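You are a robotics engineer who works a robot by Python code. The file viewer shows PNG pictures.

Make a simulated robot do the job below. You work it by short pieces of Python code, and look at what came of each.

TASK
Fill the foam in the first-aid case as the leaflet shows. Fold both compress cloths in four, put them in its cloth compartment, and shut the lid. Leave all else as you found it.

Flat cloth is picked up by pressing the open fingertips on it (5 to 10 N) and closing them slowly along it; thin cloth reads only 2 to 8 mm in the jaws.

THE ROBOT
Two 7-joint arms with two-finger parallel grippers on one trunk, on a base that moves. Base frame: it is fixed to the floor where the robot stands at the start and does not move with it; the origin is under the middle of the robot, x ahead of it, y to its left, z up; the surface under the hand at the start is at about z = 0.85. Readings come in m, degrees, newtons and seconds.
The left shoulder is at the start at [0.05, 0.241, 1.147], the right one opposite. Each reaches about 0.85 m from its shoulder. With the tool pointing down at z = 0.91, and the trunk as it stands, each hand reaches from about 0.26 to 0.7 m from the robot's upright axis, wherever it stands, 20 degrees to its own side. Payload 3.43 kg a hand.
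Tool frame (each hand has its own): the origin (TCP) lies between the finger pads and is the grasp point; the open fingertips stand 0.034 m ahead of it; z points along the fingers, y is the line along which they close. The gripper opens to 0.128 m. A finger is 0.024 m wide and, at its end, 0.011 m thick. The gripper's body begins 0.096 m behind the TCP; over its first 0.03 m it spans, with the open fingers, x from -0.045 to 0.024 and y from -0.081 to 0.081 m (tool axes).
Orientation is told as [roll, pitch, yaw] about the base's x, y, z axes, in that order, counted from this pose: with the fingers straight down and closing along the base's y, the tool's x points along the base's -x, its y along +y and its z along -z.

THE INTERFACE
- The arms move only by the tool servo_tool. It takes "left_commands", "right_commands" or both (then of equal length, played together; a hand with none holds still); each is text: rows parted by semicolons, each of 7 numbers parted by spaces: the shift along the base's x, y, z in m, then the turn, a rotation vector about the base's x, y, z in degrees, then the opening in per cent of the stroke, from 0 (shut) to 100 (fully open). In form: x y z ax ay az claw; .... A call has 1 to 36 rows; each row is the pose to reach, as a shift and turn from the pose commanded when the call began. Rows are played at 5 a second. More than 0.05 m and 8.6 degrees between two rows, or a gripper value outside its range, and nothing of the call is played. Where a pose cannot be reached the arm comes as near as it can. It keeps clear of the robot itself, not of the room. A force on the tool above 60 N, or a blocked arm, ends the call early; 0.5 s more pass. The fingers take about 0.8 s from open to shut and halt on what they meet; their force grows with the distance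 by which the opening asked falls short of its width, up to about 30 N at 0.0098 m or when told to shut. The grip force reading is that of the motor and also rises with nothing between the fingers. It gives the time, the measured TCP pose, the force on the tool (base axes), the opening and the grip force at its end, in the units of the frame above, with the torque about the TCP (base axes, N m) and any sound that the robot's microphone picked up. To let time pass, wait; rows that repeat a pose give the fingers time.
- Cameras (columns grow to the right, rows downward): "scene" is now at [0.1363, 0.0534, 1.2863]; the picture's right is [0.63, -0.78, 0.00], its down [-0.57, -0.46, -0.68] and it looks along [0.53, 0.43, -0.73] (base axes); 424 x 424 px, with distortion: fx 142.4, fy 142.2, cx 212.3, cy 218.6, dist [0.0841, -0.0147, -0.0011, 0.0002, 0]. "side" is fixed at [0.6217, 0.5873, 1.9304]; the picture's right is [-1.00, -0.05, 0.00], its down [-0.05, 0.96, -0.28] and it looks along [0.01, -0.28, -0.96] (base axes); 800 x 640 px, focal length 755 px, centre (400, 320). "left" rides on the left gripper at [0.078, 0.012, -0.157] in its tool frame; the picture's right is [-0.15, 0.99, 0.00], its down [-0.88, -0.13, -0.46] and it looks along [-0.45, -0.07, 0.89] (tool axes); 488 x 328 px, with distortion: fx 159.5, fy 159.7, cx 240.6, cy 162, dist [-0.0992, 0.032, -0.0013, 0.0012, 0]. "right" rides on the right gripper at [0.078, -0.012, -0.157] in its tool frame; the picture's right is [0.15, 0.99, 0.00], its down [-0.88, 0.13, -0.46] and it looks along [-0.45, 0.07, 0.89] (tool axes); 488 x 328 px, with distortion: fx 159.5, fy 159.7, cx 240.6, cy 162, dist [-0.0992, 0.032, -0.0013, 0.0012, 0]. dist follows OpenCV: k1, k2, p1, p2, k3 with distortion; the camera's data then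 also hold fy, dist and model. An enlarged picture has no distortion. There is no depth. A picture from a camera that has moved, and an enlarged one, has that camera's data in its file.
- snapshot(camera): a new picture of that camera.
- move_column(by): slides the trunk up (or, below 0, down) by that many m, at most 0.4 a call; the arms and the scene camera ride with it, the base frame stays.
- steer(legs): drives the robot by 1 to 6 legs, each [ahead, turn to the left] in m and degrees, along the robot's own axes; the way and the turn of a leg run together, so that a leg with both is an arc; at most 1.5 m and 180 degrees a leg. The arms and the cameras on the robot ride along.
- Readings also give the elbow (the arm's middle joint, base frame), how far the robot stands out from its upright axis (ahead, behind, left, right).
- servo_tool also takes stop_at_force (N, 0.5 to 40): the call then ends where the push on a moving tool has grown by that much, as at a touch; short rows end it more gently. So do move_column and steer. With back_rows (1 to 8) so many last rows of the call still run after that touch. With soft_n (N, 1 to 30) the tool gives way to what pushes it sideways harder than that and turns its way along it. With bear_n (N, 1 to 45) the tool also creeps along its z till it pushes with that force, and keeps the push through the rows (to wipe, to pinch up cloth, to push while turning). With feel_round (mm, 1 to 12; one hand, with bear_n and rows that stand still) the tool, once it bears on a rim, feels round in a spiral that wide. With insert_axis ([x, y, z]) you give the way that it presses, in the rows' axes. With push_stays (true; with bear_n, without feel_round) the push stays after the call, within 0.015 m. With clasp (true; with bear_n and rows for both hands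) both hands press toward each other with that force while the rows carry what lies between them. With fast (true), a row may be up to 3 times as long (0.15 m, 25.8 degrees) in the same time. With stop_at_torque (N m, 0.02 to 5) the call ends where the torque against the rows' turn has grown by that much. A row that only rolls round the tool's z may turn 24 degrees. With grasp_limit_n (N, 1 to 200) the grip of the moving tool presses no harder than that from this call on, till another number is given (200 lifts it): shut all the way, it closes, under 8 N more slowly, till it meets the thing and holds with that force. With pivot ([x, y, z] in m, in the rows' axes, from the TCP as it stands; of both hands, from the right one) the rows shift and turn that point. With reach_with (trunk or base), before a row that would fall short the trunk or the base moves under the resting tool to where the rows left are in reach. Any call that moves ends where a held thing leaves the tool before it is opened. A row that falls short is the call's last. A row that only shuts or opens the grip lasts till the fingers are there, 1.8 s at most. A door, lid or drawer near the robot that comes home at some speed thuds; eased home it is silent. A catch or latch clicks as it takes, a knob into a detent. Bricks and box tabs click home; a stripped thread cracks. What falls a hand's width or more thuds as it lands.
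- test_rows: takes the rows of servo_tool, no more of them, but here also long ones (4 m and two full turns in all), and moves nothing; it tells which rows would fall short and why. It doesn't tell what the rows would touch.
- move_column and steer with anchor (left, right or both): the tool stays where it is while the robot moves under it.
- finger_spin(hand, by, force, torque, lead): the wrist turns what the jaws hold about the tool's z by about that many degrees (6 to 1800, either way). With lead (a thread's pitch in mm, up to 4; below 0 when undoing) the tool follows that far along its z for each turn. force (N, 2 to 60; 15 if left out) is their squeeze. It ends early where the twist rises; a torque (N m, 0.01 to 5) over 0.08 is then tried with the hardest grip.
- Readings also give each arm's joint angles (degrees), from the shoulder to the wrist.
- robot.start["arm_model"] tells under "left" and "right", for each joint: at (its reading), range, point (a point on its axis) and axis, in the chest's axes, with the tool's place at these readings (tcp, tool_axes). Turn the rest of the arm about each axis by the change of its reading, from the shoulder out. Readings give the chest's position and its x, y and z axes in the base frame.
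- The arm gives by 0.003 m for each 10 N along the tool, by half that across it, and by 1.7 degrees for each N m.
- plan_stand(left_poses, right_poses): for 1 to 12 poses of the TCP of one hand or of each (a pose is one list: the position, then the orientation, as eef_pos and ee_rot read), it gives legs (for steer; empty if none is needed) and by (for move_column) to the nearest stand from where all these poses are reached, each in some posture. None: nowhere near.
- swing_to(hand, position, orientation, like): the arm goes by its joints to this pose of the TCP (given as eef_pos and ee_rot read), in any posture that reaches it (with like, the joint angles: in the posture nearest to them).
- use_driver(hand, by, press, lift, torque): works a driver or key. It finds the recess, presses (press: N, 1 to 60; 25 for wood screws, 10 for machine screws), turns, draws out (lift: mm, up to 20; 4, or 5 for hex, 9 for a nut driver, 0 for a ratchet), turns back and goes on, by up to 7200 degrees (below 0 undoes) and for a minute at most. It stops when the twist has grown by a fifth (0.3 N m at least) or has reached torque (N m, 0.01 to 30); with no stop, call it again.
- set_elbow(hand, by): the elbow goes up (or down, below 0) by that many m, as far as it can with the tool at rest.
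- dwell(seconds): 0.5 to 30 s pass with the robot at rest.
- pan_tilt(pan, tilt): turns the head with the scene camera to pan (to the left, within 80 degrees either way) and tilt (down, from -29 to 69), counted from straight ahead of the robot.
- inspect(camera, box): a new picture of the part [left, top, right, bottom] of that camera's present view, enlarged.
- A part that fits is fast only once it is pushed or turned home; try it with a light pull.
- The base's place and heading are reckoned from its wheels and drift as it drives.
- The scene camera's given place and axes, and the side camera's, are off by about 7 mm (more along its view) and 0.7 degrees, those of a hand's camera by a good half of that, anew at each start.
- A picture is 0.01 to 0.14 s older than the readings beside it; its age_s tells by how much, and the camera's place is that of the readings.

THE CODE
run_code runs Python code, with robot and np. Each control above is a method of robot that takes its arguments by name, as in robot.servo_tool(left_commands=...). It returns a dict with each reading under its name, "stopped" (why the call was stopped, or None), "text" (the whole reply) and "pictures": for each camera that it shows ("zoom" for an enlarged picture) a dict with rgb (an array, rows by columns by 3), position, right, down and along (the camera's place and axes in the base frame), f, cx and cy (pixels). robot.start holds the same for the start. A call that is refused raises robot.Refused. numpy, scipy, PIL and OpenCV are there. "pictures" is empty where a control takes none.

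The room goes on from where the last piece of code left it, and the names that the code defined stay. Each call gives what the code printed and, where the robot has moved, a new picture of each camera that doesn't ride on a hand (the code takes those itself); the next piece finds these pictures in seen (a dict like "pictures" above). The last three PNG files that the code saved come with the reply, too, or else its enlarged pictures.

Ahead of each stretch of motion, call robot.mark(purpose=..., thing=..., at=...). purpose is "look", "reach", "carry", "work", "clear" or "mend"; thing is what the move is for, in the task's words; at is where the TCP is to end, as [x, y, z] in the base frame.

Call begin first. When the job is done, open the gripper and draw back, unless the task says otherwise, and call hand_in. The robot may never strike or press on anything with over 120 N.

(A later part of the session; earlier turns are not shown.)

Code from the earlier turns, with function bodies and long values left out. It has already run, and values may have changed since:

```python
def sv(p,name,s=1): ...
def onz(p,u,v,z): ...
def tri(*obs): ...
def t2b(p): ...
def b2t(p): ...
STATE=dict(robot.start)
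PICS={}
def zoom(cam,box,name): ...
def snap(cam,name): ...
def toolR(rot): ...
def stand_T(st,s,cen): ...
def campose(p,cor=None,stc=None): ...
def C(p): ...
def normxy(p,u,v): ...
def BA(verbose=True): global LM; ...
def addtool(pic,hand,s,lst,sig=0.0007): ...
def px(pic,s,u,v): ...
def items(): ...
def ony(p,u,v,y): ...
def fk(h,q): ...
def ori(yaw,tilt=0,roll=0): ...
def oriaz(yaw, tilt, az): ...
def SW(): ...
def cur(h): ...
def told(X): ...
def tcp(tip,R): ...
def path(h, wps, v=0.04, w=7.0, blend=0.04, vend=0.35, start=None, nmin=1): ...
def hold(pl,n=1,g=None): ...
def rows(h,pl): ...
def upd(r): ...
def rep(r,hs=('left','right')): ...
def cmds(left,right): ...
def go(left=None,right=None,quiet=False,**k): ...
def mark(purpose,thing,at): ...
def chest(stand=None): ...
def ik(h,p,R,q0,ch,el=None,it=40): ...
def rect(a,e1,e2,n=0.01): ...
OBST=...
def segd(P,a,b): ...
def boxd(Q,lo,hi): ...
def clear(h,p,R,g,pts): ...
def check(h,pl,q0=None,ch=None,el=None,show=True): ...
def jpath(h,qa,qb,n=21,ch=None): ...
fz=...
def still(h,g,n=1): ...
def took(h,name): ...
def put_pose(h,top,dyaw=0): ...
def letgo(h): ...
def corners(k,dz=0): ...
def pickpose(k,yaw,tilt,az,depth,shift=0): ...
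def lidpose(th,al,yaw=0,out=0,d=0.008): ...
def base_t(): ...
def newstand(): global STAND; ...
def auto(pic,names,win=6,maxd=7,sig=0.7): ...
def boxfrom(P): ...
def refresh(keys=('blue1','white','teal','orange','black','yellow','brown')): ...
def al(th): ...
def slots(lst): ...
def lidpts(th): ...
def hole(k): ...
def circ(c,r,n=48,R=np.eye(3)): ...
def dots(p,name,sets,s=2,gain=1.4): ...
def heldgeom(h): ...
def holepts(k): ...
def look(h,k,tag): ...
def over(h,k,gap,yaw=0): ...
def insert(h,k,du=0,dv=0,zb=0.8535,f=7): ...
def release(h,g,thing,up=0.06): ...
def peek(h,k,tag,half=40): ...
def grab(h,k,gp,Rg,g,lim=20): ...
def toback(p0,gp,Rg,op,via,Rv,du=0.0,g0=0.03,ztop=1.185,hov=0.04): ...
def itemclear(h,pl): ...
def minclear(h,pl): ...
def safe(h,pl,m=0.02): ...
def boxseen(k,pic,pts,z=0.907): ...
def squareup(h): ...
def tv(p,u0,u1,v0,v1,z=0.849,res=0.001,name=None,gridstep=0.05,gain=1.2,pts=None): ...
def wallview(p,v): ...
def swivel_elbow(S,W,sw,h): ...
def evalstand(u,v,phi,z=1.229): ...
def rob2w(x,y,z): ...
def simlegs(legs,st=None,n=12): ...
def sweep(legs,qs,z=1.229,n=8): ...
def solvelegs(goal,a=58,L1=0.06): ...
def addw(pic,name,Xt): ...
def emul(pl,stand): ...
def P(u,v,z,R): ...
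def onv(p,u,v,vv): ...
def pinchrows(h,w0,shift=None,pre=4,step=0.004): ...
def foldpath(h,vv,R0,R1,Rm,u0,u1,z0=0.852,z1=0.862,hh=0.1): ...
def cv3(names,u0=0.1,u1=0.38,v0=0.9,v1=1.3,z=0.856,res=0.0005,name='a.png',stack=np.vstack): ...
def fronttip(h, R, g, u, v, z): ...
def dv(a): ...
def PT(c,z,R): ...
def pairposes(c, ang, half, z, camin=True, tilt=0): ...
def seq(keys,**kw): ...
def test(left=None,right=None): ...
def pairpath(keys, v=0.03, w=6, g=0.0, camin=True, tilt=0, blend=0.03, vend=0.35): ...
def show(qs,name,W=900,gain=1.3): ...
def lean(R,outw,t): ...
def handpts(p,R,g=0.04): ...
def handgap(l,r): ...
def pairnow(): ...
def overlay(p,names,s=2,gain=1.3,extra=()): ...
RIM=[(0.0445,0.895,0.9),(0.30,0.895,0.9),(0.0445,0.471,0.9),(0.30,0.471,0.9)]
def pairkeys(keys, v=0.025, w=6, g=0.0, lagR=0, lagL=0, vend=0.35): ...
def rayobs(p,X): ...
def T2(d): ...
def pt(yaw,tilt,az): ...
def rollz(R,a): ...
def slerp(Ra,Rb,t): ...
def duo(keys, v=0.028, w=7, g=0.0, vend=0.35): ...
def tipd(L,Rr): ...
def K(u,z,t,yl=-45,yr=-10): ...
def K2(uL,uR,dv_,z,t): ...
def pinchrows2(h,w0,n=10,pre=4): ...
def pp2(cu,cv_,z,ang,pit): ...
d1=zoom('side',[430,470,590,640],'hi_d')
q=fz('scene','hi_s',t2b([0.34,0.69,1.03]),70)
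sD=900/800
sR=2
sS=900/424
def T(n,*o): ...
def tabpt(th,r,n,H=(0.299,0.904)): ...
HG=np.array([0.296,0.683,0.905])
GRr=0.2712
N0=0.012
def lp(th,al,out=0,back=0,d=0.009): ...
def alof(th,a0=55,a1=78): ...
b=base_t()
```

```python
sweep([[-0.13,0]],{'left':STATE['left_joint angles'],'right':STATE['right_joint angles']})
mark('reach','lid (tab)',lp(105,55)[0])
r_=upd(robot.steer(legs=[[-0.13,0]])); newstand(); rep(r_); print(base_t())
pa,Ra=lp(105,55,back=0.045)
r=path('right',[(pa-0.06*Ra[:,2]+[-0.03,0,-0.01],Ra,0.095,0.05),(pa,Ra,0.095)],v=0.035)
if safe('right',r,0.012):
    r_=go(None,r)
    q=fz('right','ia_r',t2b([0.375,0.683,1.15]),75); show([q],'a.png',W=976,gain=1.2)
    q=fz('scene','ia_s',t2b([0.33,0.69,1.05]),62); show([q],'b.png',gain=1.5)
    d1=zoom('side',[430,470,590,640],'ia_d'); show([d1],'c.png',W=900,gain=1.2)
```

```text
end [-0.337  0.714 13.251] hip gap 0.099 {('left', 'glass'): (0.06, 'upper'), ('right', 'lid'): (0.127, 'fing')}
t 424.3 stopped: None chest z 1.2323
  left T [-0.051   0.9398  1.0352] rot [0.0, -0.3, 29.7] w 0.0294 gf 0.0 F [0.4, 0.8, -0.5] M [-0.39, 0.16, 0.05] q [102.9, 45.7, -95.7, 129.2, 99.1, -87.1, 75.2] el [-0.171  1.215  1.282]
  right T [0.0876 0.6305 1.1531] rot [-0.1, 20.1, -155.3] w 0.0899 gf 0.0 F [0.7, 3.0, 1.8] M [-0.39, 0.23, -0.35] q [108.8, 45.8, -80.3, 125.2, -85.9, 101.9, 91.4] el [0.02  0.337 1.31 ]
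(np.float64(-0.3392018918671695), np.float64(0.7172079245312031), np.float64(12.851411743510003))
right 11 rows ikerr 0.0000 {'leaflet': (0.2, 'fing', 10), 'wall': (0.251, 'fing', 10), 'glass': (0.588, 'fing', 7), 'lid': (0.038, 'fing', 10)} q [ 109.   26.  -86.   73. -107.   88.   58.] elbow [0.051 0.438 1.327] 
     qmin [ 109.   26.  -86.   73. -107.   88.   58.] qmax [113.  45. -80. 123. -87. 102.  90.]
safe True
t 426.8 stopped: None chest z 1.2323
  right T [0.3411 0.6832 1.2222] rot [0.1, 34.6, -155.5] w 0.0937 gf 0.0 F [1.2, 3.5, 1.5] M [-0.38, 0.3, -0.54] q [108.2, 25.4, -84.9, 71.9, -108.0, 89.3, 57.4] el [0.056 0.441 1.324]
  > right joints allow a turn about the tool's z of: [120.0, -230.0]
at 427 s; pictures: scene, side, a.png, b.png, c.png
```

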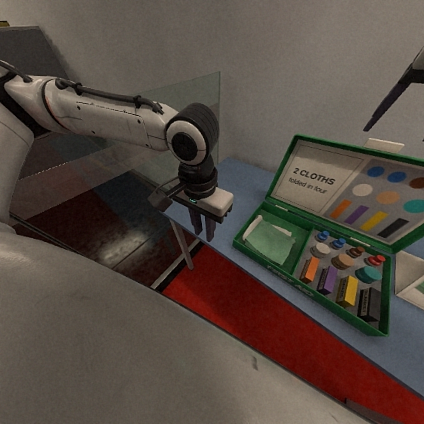

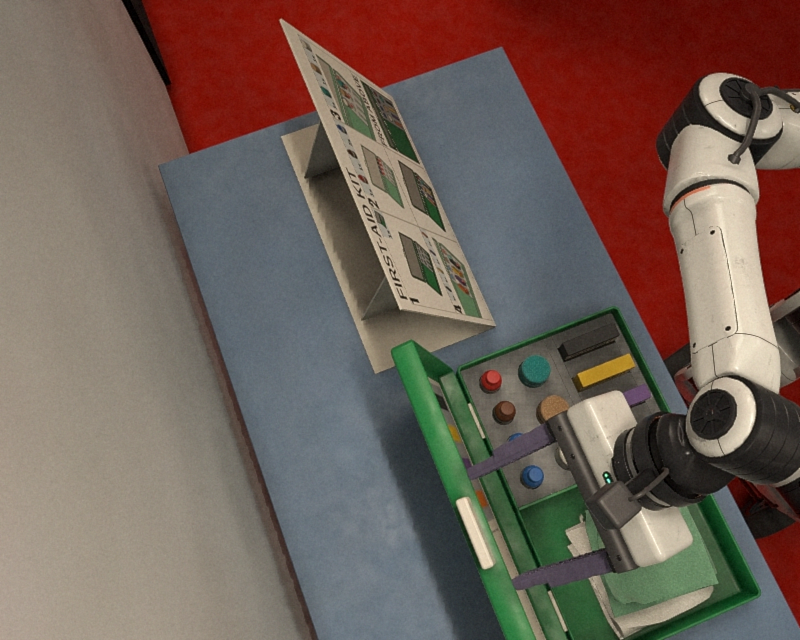

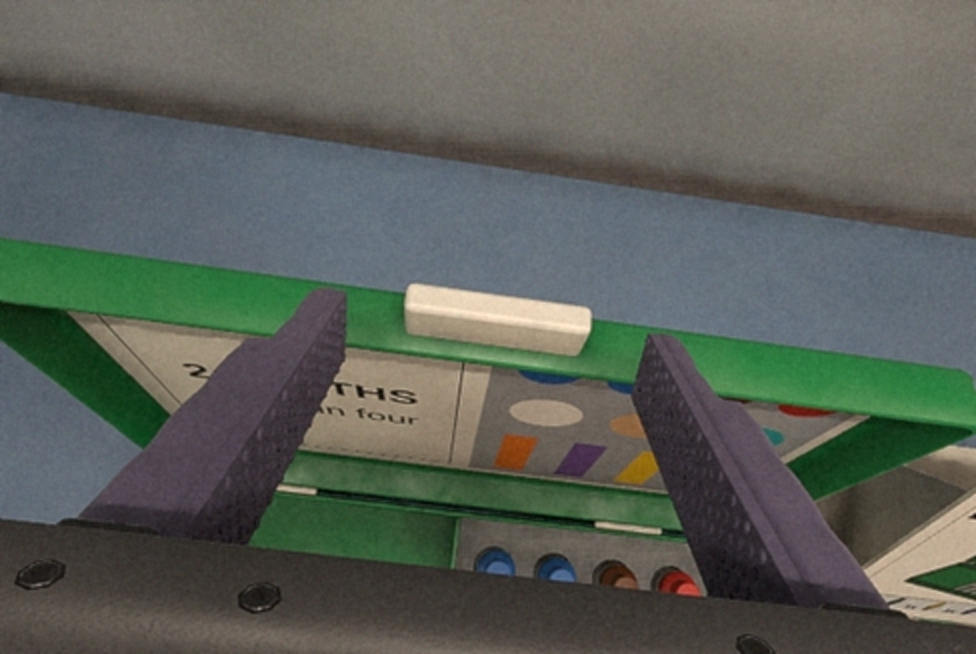

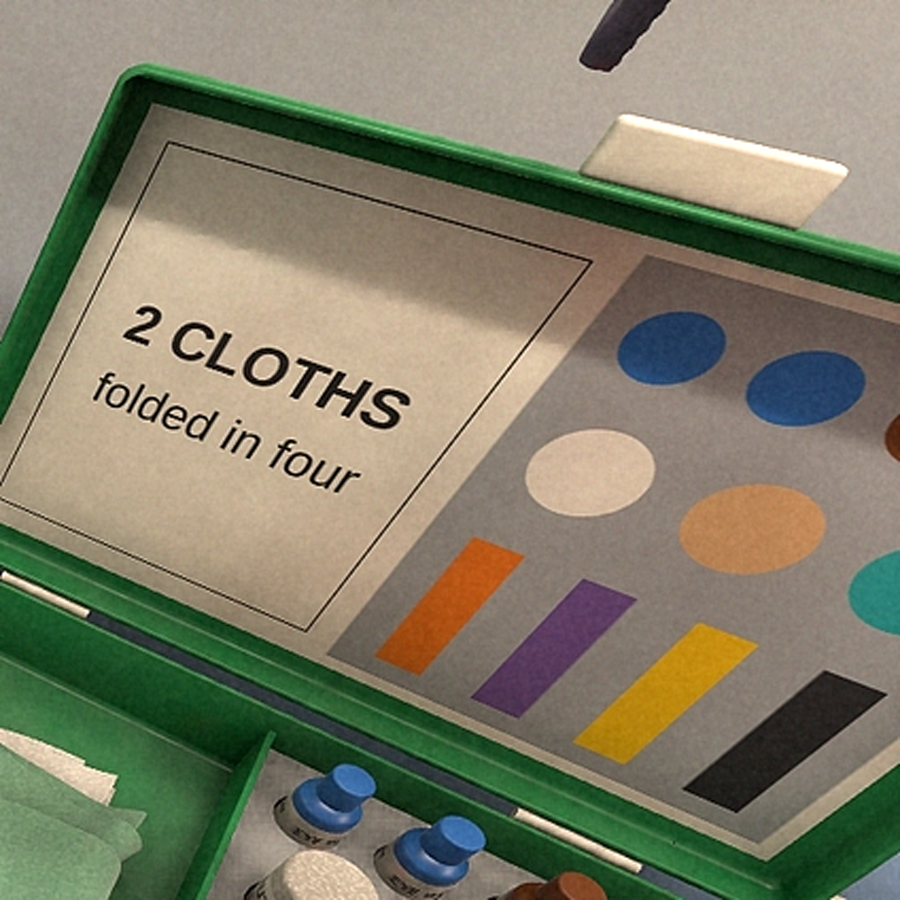

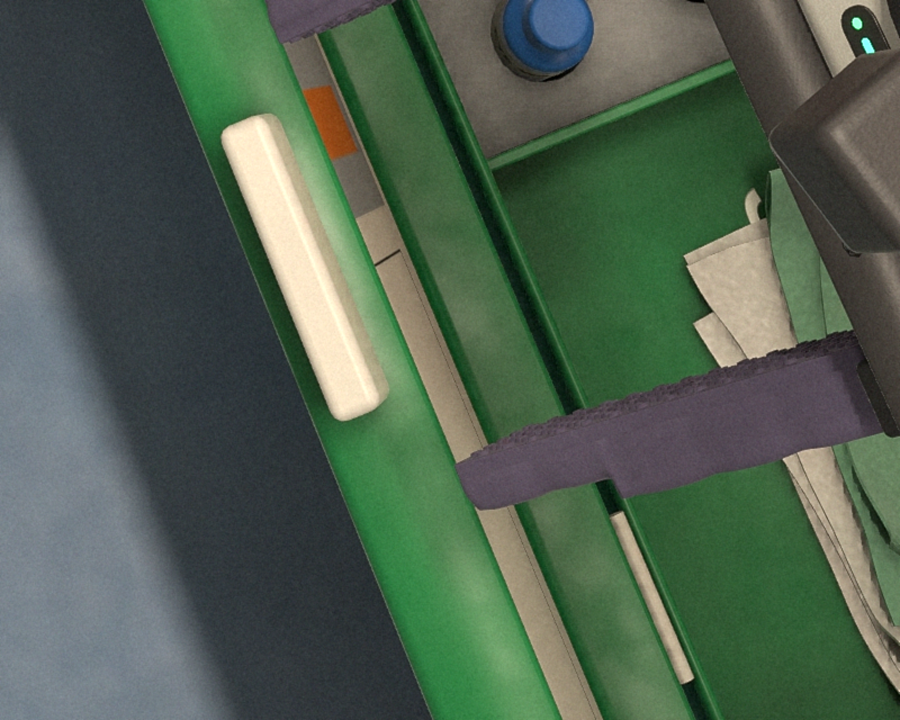

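```python
a1=T('tab tip left near',px('ia_r',2,407,306),px('ia_s',sS,620,118))
a2=T('tab tip right near',px('ia_r',2,590,329),px('ia_s',sS,846,171))
a3=T('tab root left',px('ia_r',2,407,335),px('ia_s',sS,581,174))
a4=T('tab root right',px('ia_r',2,579,356),px('ia_s',sS,798,228))
h1=T('barrel L right end',px('ia_r',2,317,493),px('ia_s',sS,88,611))
h2=T('barrel R left',px('ia_r',2,595,524),px('ia_s',sS,518,815))
h3=T('barrel R right',px('ia_r',2,661,532),px('ia_s',sS,640,865))
tip=(a1+a2)/2; root=(a3+a4)/2; hh=(h1+h2+h3)/3
for n_,x in(('tip',tip),('root',root)): print(n_,x.round(4),np.hypot(x[0]-hh[0],x[2]-hh[2]).round(4),np.degrees(np.arctan2(x[0]-hh[0],x[2]-hh[2])).round(1))
print(hh.round(4))
for u_,v_ in((407,306),(590,329),(410,285),(591,309)): print(b2t(onz(*px('ia_r',2,u_,v_),1.167)).round(4))
```

```text
tab tip left near [0.3766 0.7159 1.1652] [0.0006, 0.0006]
tab tip right near [0.3774 0.6478 1.1652] [0.0005, 0.0005]
tab root left [0.3699 0.7158 1.1465] [0.0003, 0.0003]
tab root right [0.3706 0.6476 1.1468] [0.0006, 0.0006]
barrel L right end [0.295  0.7862 0.9075] [0.0014, 0.0014]
barrel R left [0.2956 0.5761 0.904 ] [0.0005, 0.0005]
barrel R right [0.2957 0.5272 0.9075] [0.0009, 0.0009]
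tip [0.377  0.6818 1.1652] 0.2714 17.5
root [0.3702 0.6817 1.1466] 0.2517 17.3
[0.2954 0.6299 0.9063]
[0.3761 0.7152 1.167 ]
[0.3768 0.6476 1.167 ]
[0.384  0.7152 1.167 ]
[0.3844 0.648  1.167 ]
at 427 s; pictures: none, as the robot has not moved
```

```python
HG=np.array([0.2957,0.682,0.905]); GRr=0.2700; TH0=105.7
pg,Rg=lp(TH0,55)
r=path('right',[(pg,Rg,0.088)],v=0.014); r=r+[(pg,Rg,0.074),(pg,Rg,0.055)]
r_=go(None,r)
q=fz('right','ib_r',t2b([0.38,0.683,1.16]),60); show([q],'a.png',W=976,gain=1.2)
d1=zoom('side',[430,470,590,640],'ib_d'); show([d1],'c.png',W=900,gain=1.2)
```

```text
t 429.4 stopped: None chest z 1.2323
  right T [0.3653 0.6818 1.1821] rot [0.4, 35.3, -155.4] w 0.0699 gf 29.7 F [1.3, 2.6, 1.4] M [-0.55, 0.28, -0.71] q [105.0, 25.1, -88.3, 69.7, -109.8, 83.4, 57.2] el [0.06  0.444 1.308]
  > right joints allow a turn about the tool's z of: [120.0, -230.0]
at 429 s; pictures: scene, side, a.png, c.png
```

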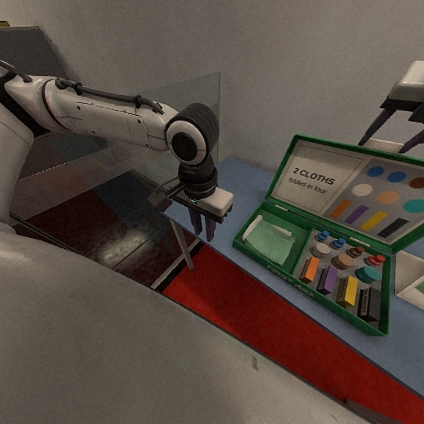

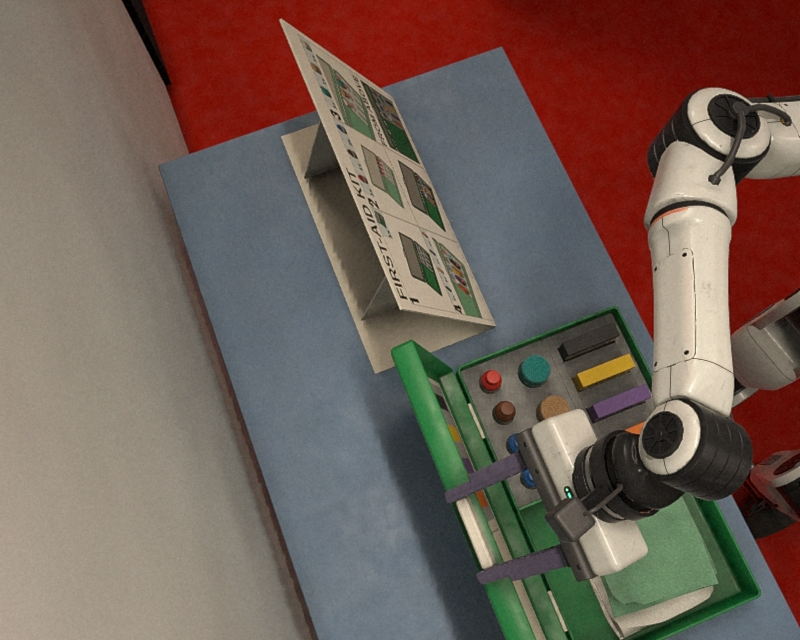

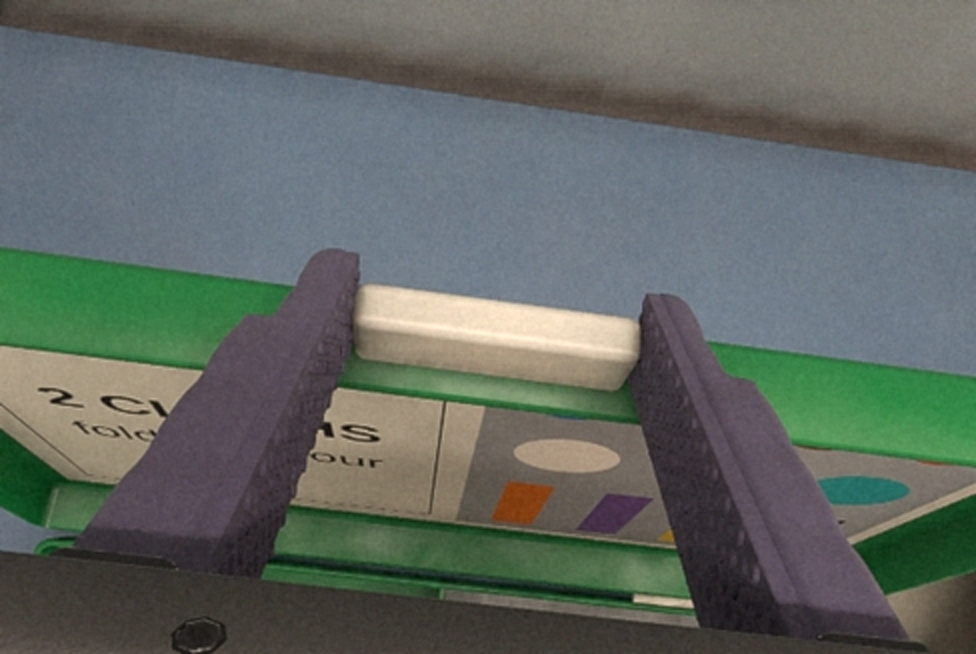

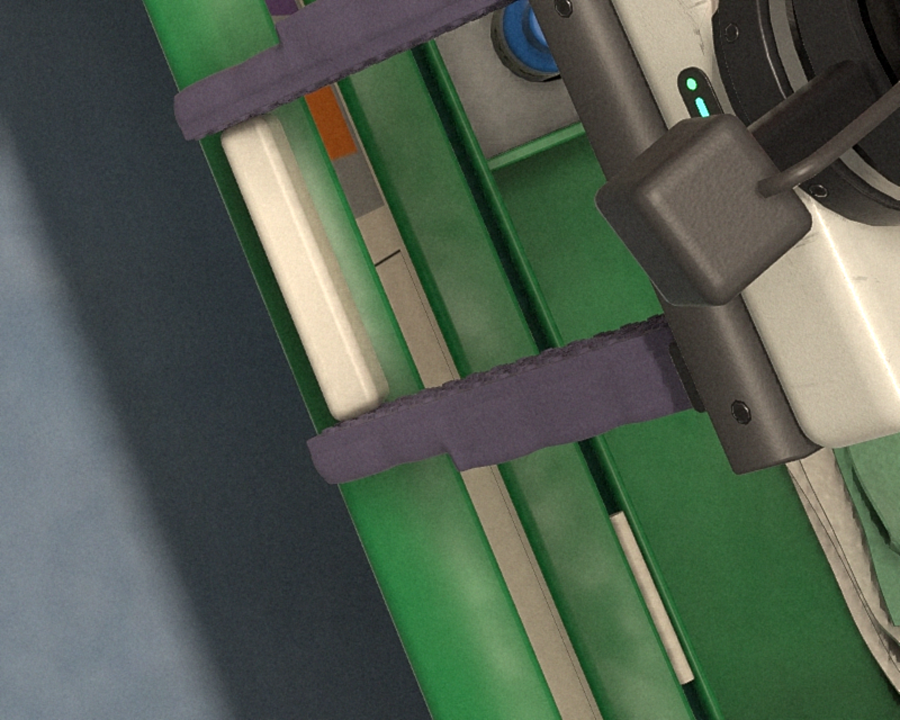

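```python
print(cur('right'))
print(lp(105.7,alof(105.7)))
print(OBST.keys())
```

```text
(array([0.5404, 0.555 , 1.1821]), array([[ 0.74  ,  0.4182,  0.5269],
       [ 0.3443, -0.9083,  0.2374],
       [ 0.5779,  0.0057, -0.8161]]))
(array([0.541 , 0.5555, 1.1822]), array([[ 0.7436,  0.4195,  0.5207],
       [ 0.3436, -0.9078,  0.2406],
       [ 0.5736,  0.    , -0.8192]]))
dict_keys(['leaflet', 'wall', 'glass', 'lid'])
at 429 s; pictures: none, as the robot has not moved
```

```python
LIDOB=OBST.pop('lid')
def arc(t0,t1,step=4.5):
    L=abs(t1-t0)/step; n=1
    while True:
        k=np.arange(n); sp=np.minimum(1,np.minimum(0.35+0.25*k,0.35+0.25*(n-1-k)))
        if sp.sum()>=L: break
        n+=1
    ths=t0+(t1-t0)*np.cumsum(sp)/sp.sum()
    return [(*lp(th,alof(th)),0.055) for th in ths]
pl=arc(105.7,45)
ok=safe('right',pl,0.02)
if ok:
    mark('work','lid',pl[-1][0])
    r=go(None,pl)
    a=snap('right'); show([a],'a.png',900)
```

```text
right 16 rows ikerr 0.0000 {'leaflet': (0.208, 'fing', 0), 'wall': (0.23, 'fing', 0), 'glass': (0.598, 'body', 12)} q [106.  36. -84. 123. -96. 100.  99.] elbow [0.046 0.386 1.306] 
     qmin [ 105.   26.  -88.   71. -109.   84.   58.] qmax [109.  36. -84. 123. -96. 100.  99.]
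safe True
t 433.1 stopped: None chest z 1.2321
  right T [0.1035 0.6819 1.1259] rot [0.0, 25.6, -155.5] w 0.0699 gf 30.2 F [7.9, 2.0, -2.6] M [0.02, -0.03, 0.16] q [105.5, 35.9, -83.8, 123.9, -96.5, 100.2, 98.8] el [0.046 0.387 1.304]
  > right joints allow a turn about the tool's z of: [70.0, -270.0]
Traceback (most recent call last):
  File "code169", line 15, in <module>
    a=snap('right'); show([a],'a.png',900)
TypeError: snap() missing 1 required positional argument: 'name'
at 433 s; pictures: scene, side
```

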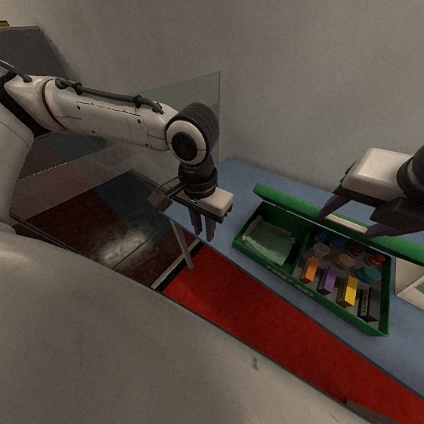

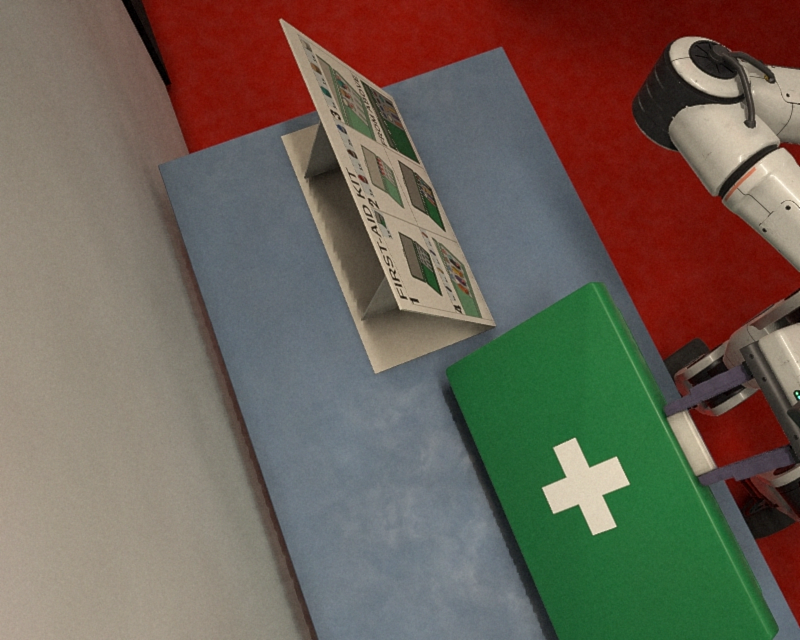

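```python
a=snap('right','lc_r'); b=snap('left','lc_l')
show([a],'a.png',976); show([b],'b.png',976)
print(RIM)
```

```text
[(0.0445, 0.895, 0.9), (0.3, 0.895, 0.9), (0.0445, 0.471, 0.9), (0.3, 0.471, 0.9)]
at 433 s; pictures: a.png, b.png
```

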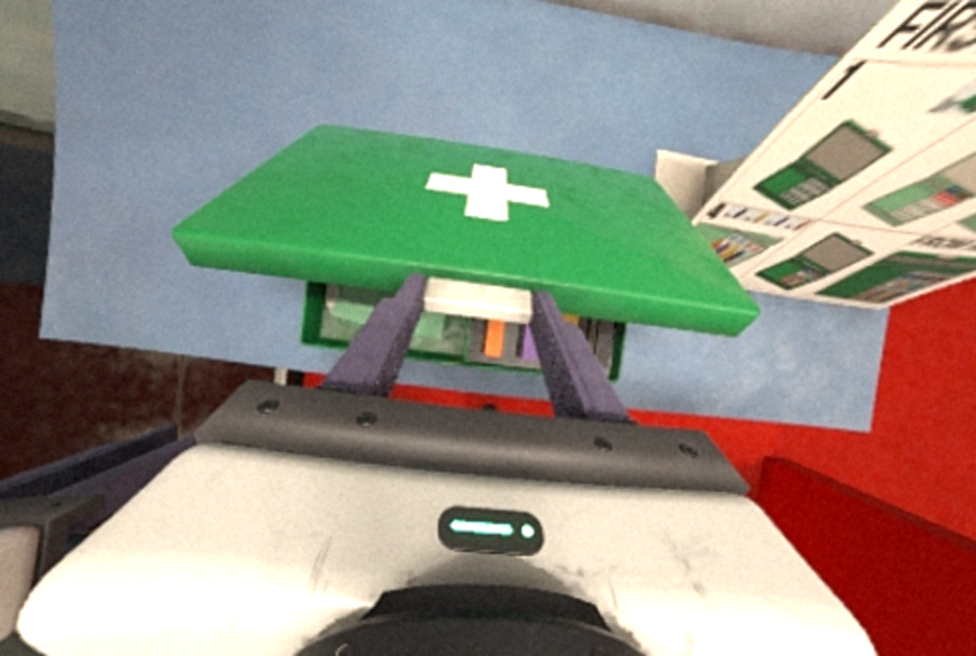

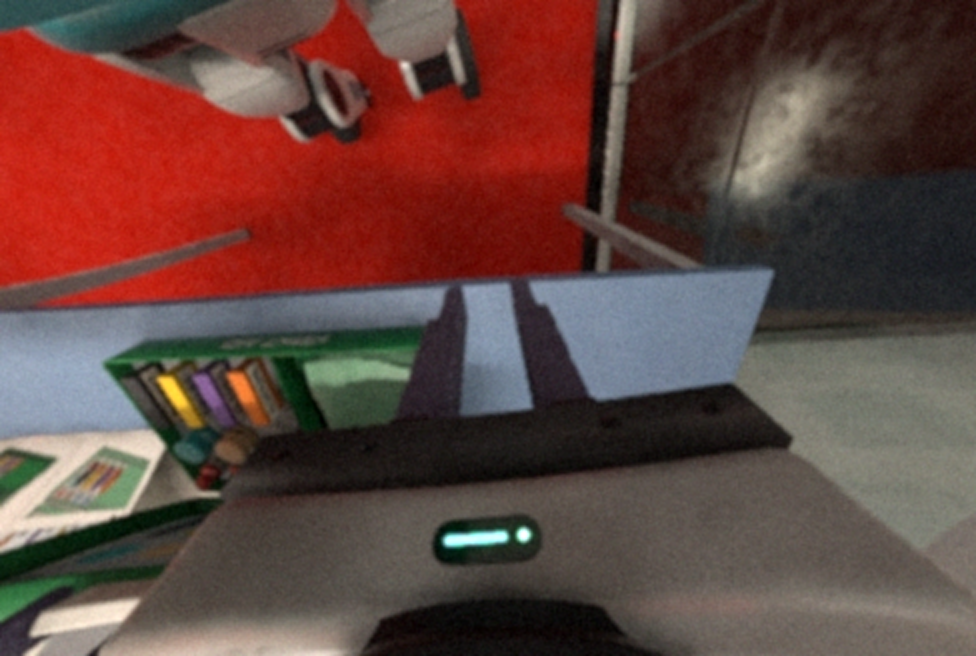

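```python
def arc2(t0,t1,o0,o1,step=4.5):
    L=abs(t1-t0)/step; n=1
    while True:
        k=np.arange(n); sp=np.minimum(1,np.minimum(0.35+0.25*k,0.3+0.2*(n-1-k)))
        if sp.sum()>=L: break
        n+=1
    fr=np.cumsum(sp)/sp.sum()
    return [(*lp(t0+(t1-t0)*f,alof(t0+(t1-t0)*f),out=o0+(o1-o0)*min(1,3*f)),0.055) for f in fr]
pl=arc2(45,6,0,-0.0018)
ok=safe('right',pl,0.02)
if ok:
    mark('work','lid',pl[-1][0])
    r=go(None,pl)
    a=snap('right','lc2_r'); b=snap('left','lc2_l'); s=fz('scene','lc2_s',t2b((0.1,0.7,0.9)),half=90)
    show([a],'a.png',976); show([b],'b.png',976); sv(overlay(s,[],s=2,extra=RIM),'c.png')
```

```text
right 12 rows ikerr 0.0000 {'leaflet': (0.261, 'upper', 11), 'wall': (0.483, 'cam', 0), 'glass': (0.598, 'body', 9)} q [  89.   34.  -96.  133. -109.   91.  112.] elbow [0.059 0.397 1.223] 
     qmin [  89.   34.  -96.  124. -109.   91.  100.] qmax [105.  36. -84. 134. -96. 100. 112.]
safe True
t 435.7 stopped: None chest z 1.2323
  right T [0.0234 0.682  0.9708] rot [-0.1, 14.5, -155.4] w 0.0699 gf 29.9 F [4.6, 0.2, 1.9] M [-0.19, -0.01, 0.08] q [88.4, 34.3, -95.9, 133.3, -109.1, 91.4, 112.3] el [0.059 0.397 1.223]
  > right joints allow a turn about the tool's z of: [60.0, -290.0]
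at 436 s; pictures: scene, side, a.png, b.png, c.png
```

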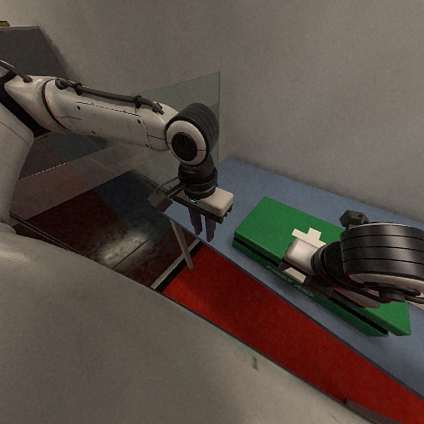

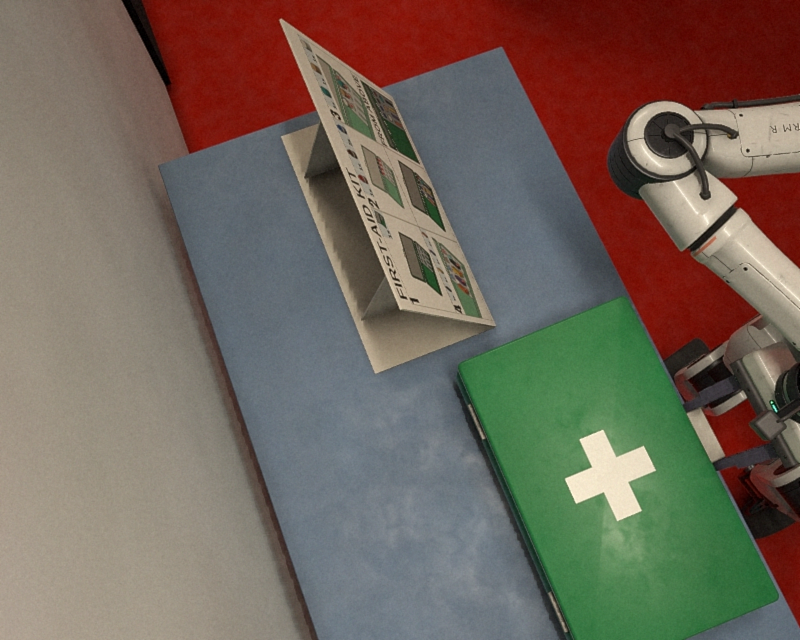

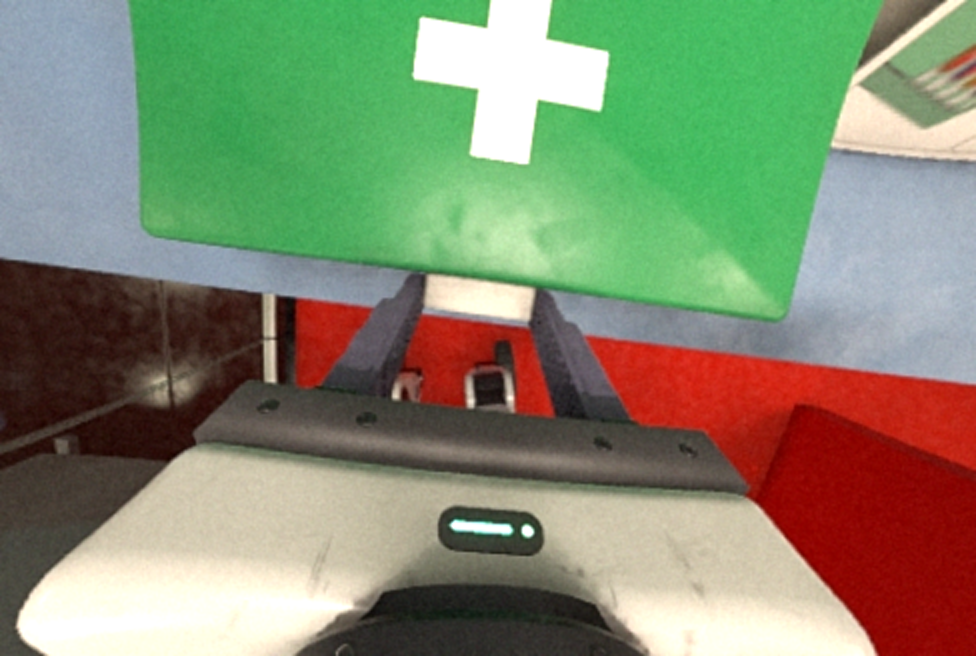

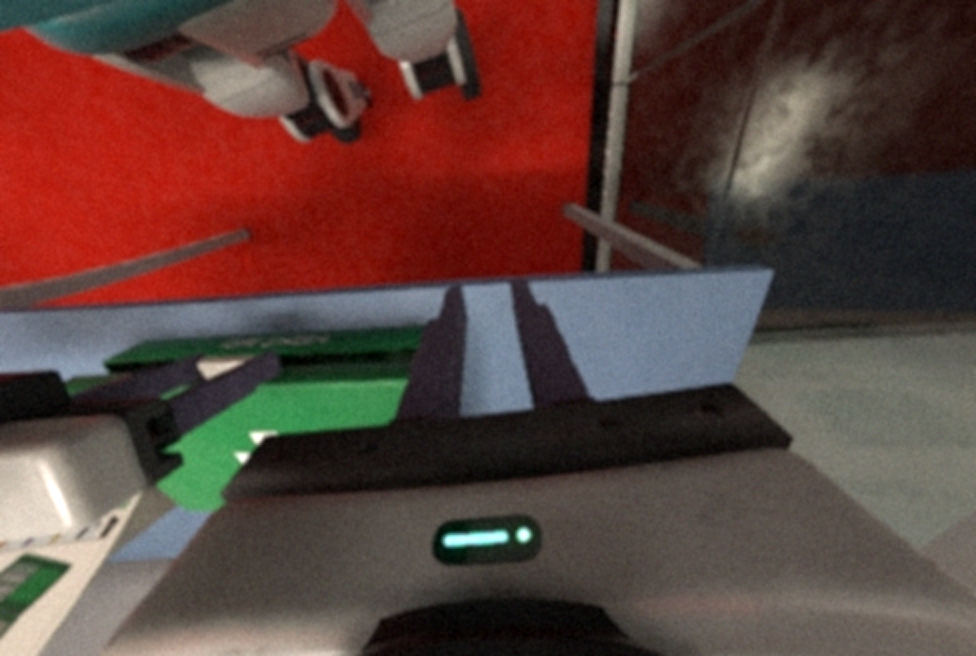

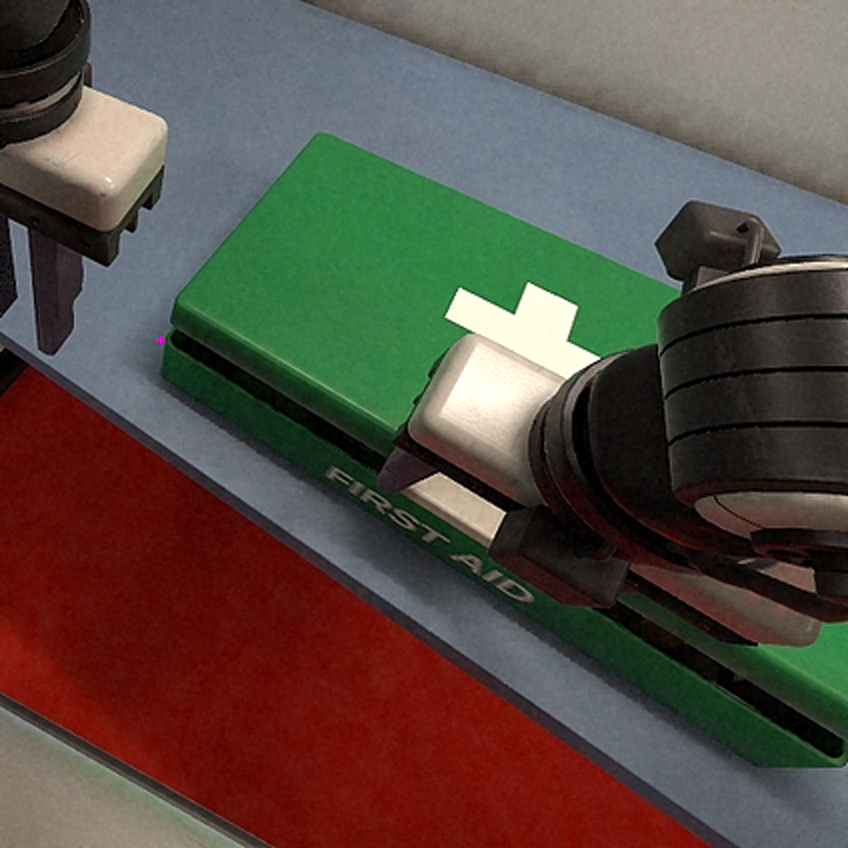

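```python
ths=[5.0,3.8,2.7,1.8,1.1,0.5,0.0,-0.4,-0.8]
pl=[(*lp(th,alof(th),out=-0.0022),0.055) for th in ths]
mark('work','lid',pl[-1][0])
r=go(None,pl,stop_at_force=8)
print('nominal shut TCP',b2t(lp(0,alof(0),out=-0.0022)[0]).round(4))
a=snap('right','lc3_r'); b=fz('left','lc3_l',t2b((0.04,0.7,0.9)),half=70); s=fz('scene','lc3_s',t2b((0.1,0.7,0.9)),half=90)
show([a],'a.png',976); show([b],'b.png',976,gain=1.8); sv(overlay(s,[],s=2,extra=RIM),'c.png')
```

```text
t 437.8 stopped: stopped in row 8 (right hand): the force on the tool changed by as much as was asked; the commanded pose now lies on the row's line, as far along as the tool got chest z 1.2322
  right T [0.0224 0.682  0.9467] rot [0.0, 11.6, -155.5] w 0.0699 gf 29.9 F [0.3, 0.2, 0.6] M [-0.1, -0.06, -0.11] q [86.1, 34.8, -98.2, 130.9, -110.2, 88.2, 110.4] el [0.058 0.395 1.211]
  > right joints allow a turn about the tool's z of: [70.0, -290.0]
  > heard: click
  > stopped in row 8 (right hand): the force on the tool changed by as much as was asked; the commanded pose now lies on the row's line, as far along as the tool got
nominal shut TCP [0.0227 0.682  0.9415]
at 438 s; pictures: scene, side, a.png, b.png, c.png
```

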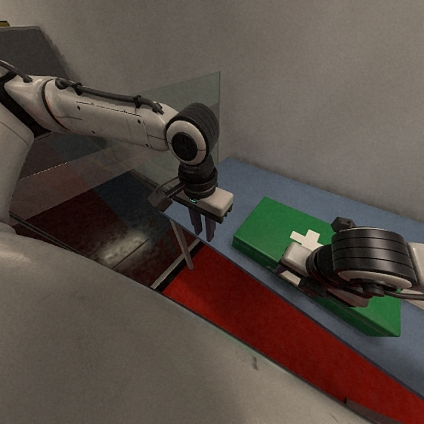

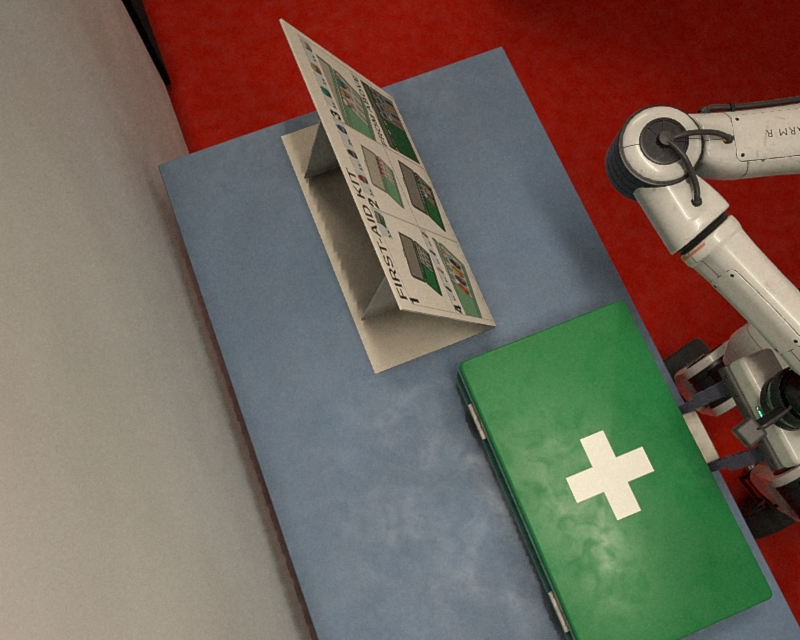

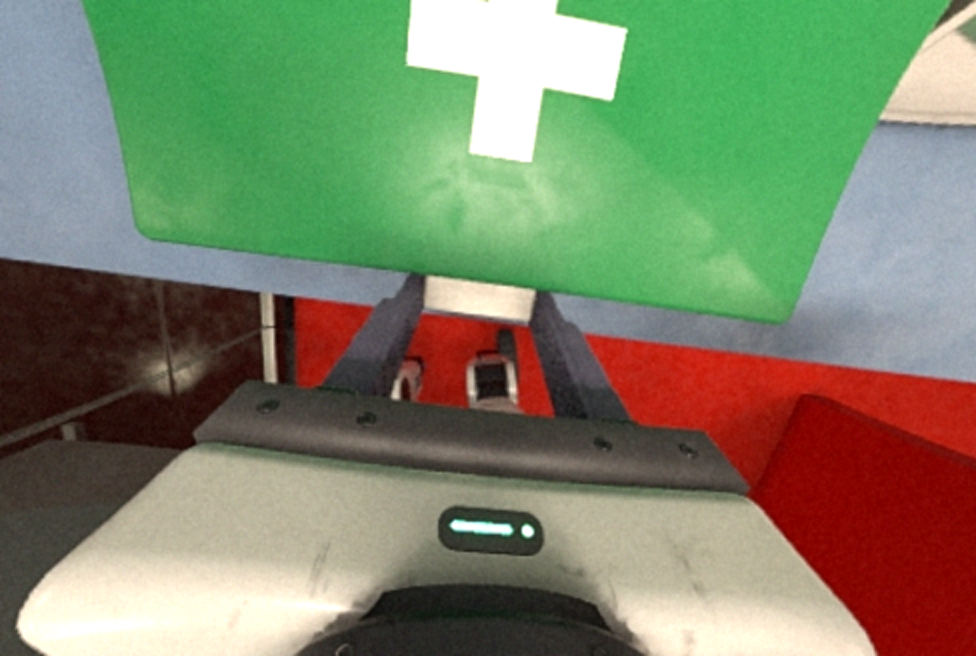

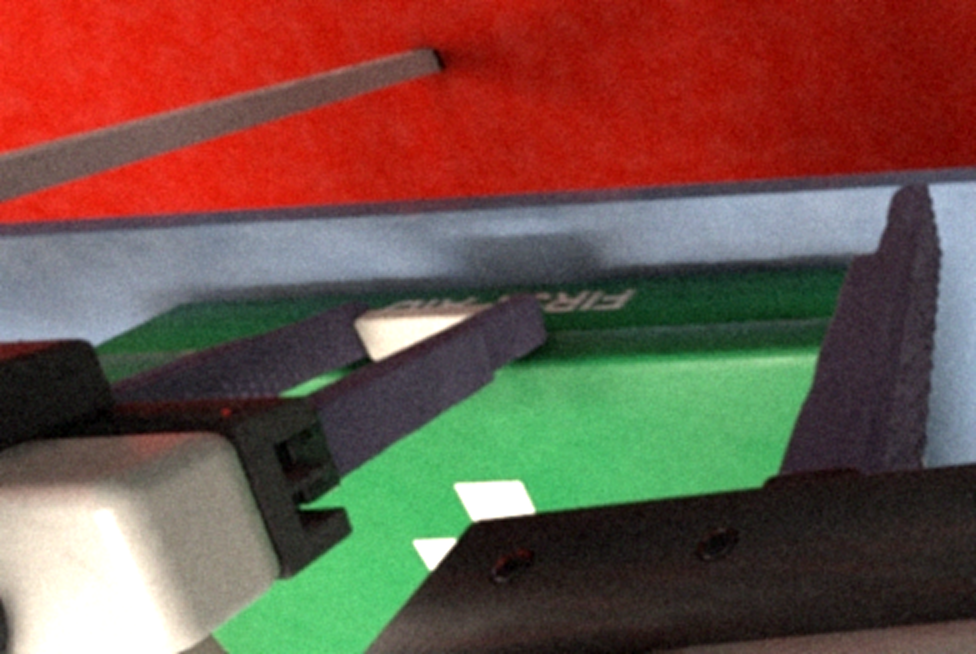

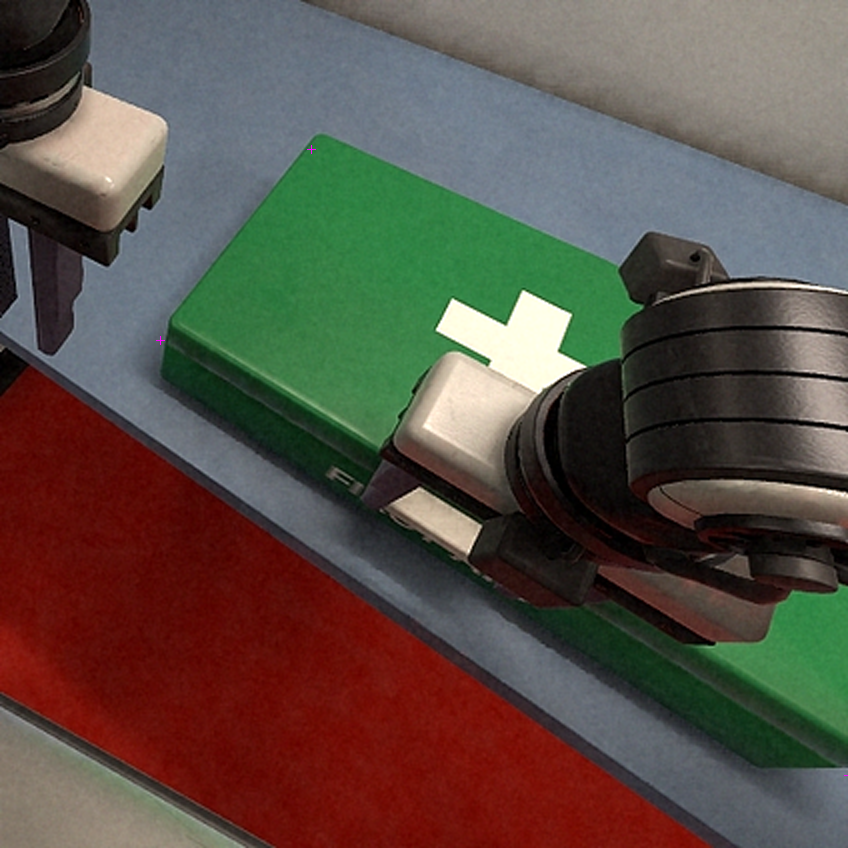

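```python
p,R=cur('right'); pT=b2t(p)
goal=t2b((pT[0]-0.045,pT[1]-0.05,1.07))
pl=[(p,R,0.085),(p,R,0.092),(p,R,0.092)]
pl+=path('right',[(p-0.05*R[:,2],R,0.092),(goal,R,0.092)],v=0.035,start=(p,R,0.092))
ok=safe('right',pl,0.02)
if ok:
    mark('clear','lid',goal)
    r=go(None,pl)
    s=fz('scene','lc4_s',t2b((0.1,0.7,0.9)),half=95)
    s2=fz('scene','lc4_s2',t2b((0.045,0.82,0.9)),half=36)
    s3=fz('scene','lc4_s3',t2b((0.045,0.55,0.9)),half=36)
    a=snap('right','lc4_r')
    sv(overlay(s,[],s=2,extra=RIM),'a.png'); show([s2,s3],'b.png',800,gain=2.2); show([a],'c.png',976)
```

```text
right 9 rows ikerr 0.0032 {'leaflet': (0.257, 'fing', 2), 'wall': (0.507, 'upper', 3), 'glass': (0.598, 'body', 3)} q [101.  43. -82. 143. -83.  98. 113.] elbow [0.036 0.352 1.28 ] 
     qmin [  86.   35.  -98.  131. -110.   88.  110.] qmax [101.  43. -82. 143. -83.  98. 113.]
safe False
at 438 s; pictures: scene, side
```

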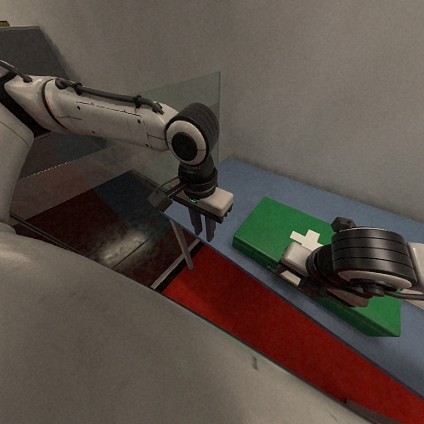

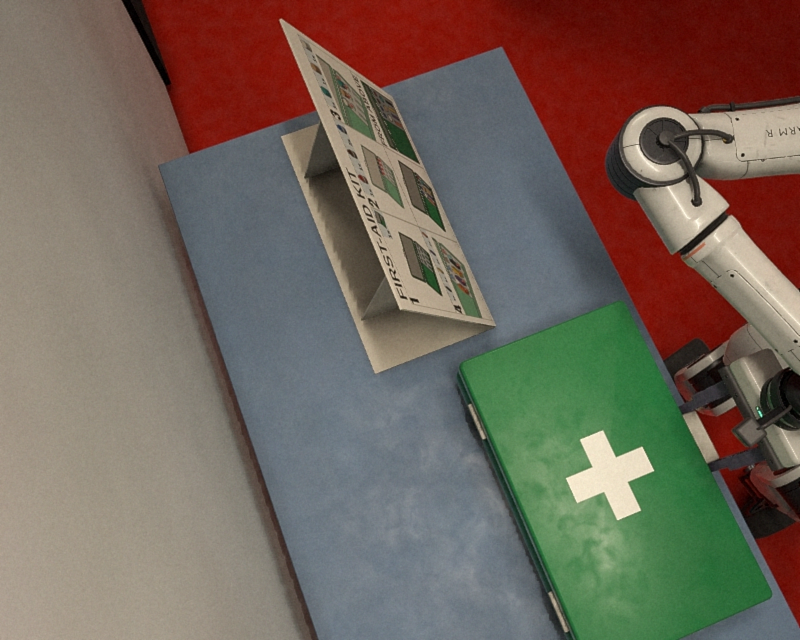

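```python
goal=t2b((0.018,0.675,1.08))
pl=[(p,R,0.085),(p,R,0.092),(p,R,0.092)]
pl+=path('right',[(p-0.04*R[:,2],R,0.092),(goal,R,0.092)],v=0.035,start=(p,R,0.092))
ok=safe('right',pl,0.02)
if ok:
    mark('clear','lid',goal)
    r=go(None,pl)
    s=fz('scene','lc4_s',t2b((0.1,0.7,0.9)),half=95)
    s2=fz('scene','lc4_s2',t2b((0.045,0.82,0.9)),half=36)
    s3=fz('scene','lc4_s3',t2b((0.045,0.55,0.9)),half=36)
    a=snap('right','lc4_r')
    sv(overlay(s,[],s=2,extra=RIM),'a.png'); show([s2,s3],'b.png',800,gain=2.2); show([a],'c.png',976)
```

```text
right 9 rows ikerr 0.0000 {'leaflet': (0.257, 'fing', 2), 'wall': (0.507, 'upper', 3), 'glass': (0.598, 'body', 3)} q [101.  36. -83. 131. -86.  98. 108.] elbow [0.05  0.386 1.283] 
     qmin [  86.   35.  -98.  131. -110.   88.  108.] qmax [101.  36. -83. 133. -86.  98. 111.]
safe True
t 440.7 stopped: None chest z 1.2313
  right T [0.018  0.6754 1.0826] rot [-0.1, 10.9, -155.9] w 0.0918 gf 0.0 F [0.4, 1.0, 0.5] M [-0.09, 0.11, -0.25] q [101.0, 36.2, -82.4, 130.7, -84.5, 98.1, 107.8] el [0.05  0.386 1.284]
  > right joints allow a turn about the tool's z of: [60.0, -280.0]
at 441 s; pictures: scene, side, a.png, b.png, c.png
```

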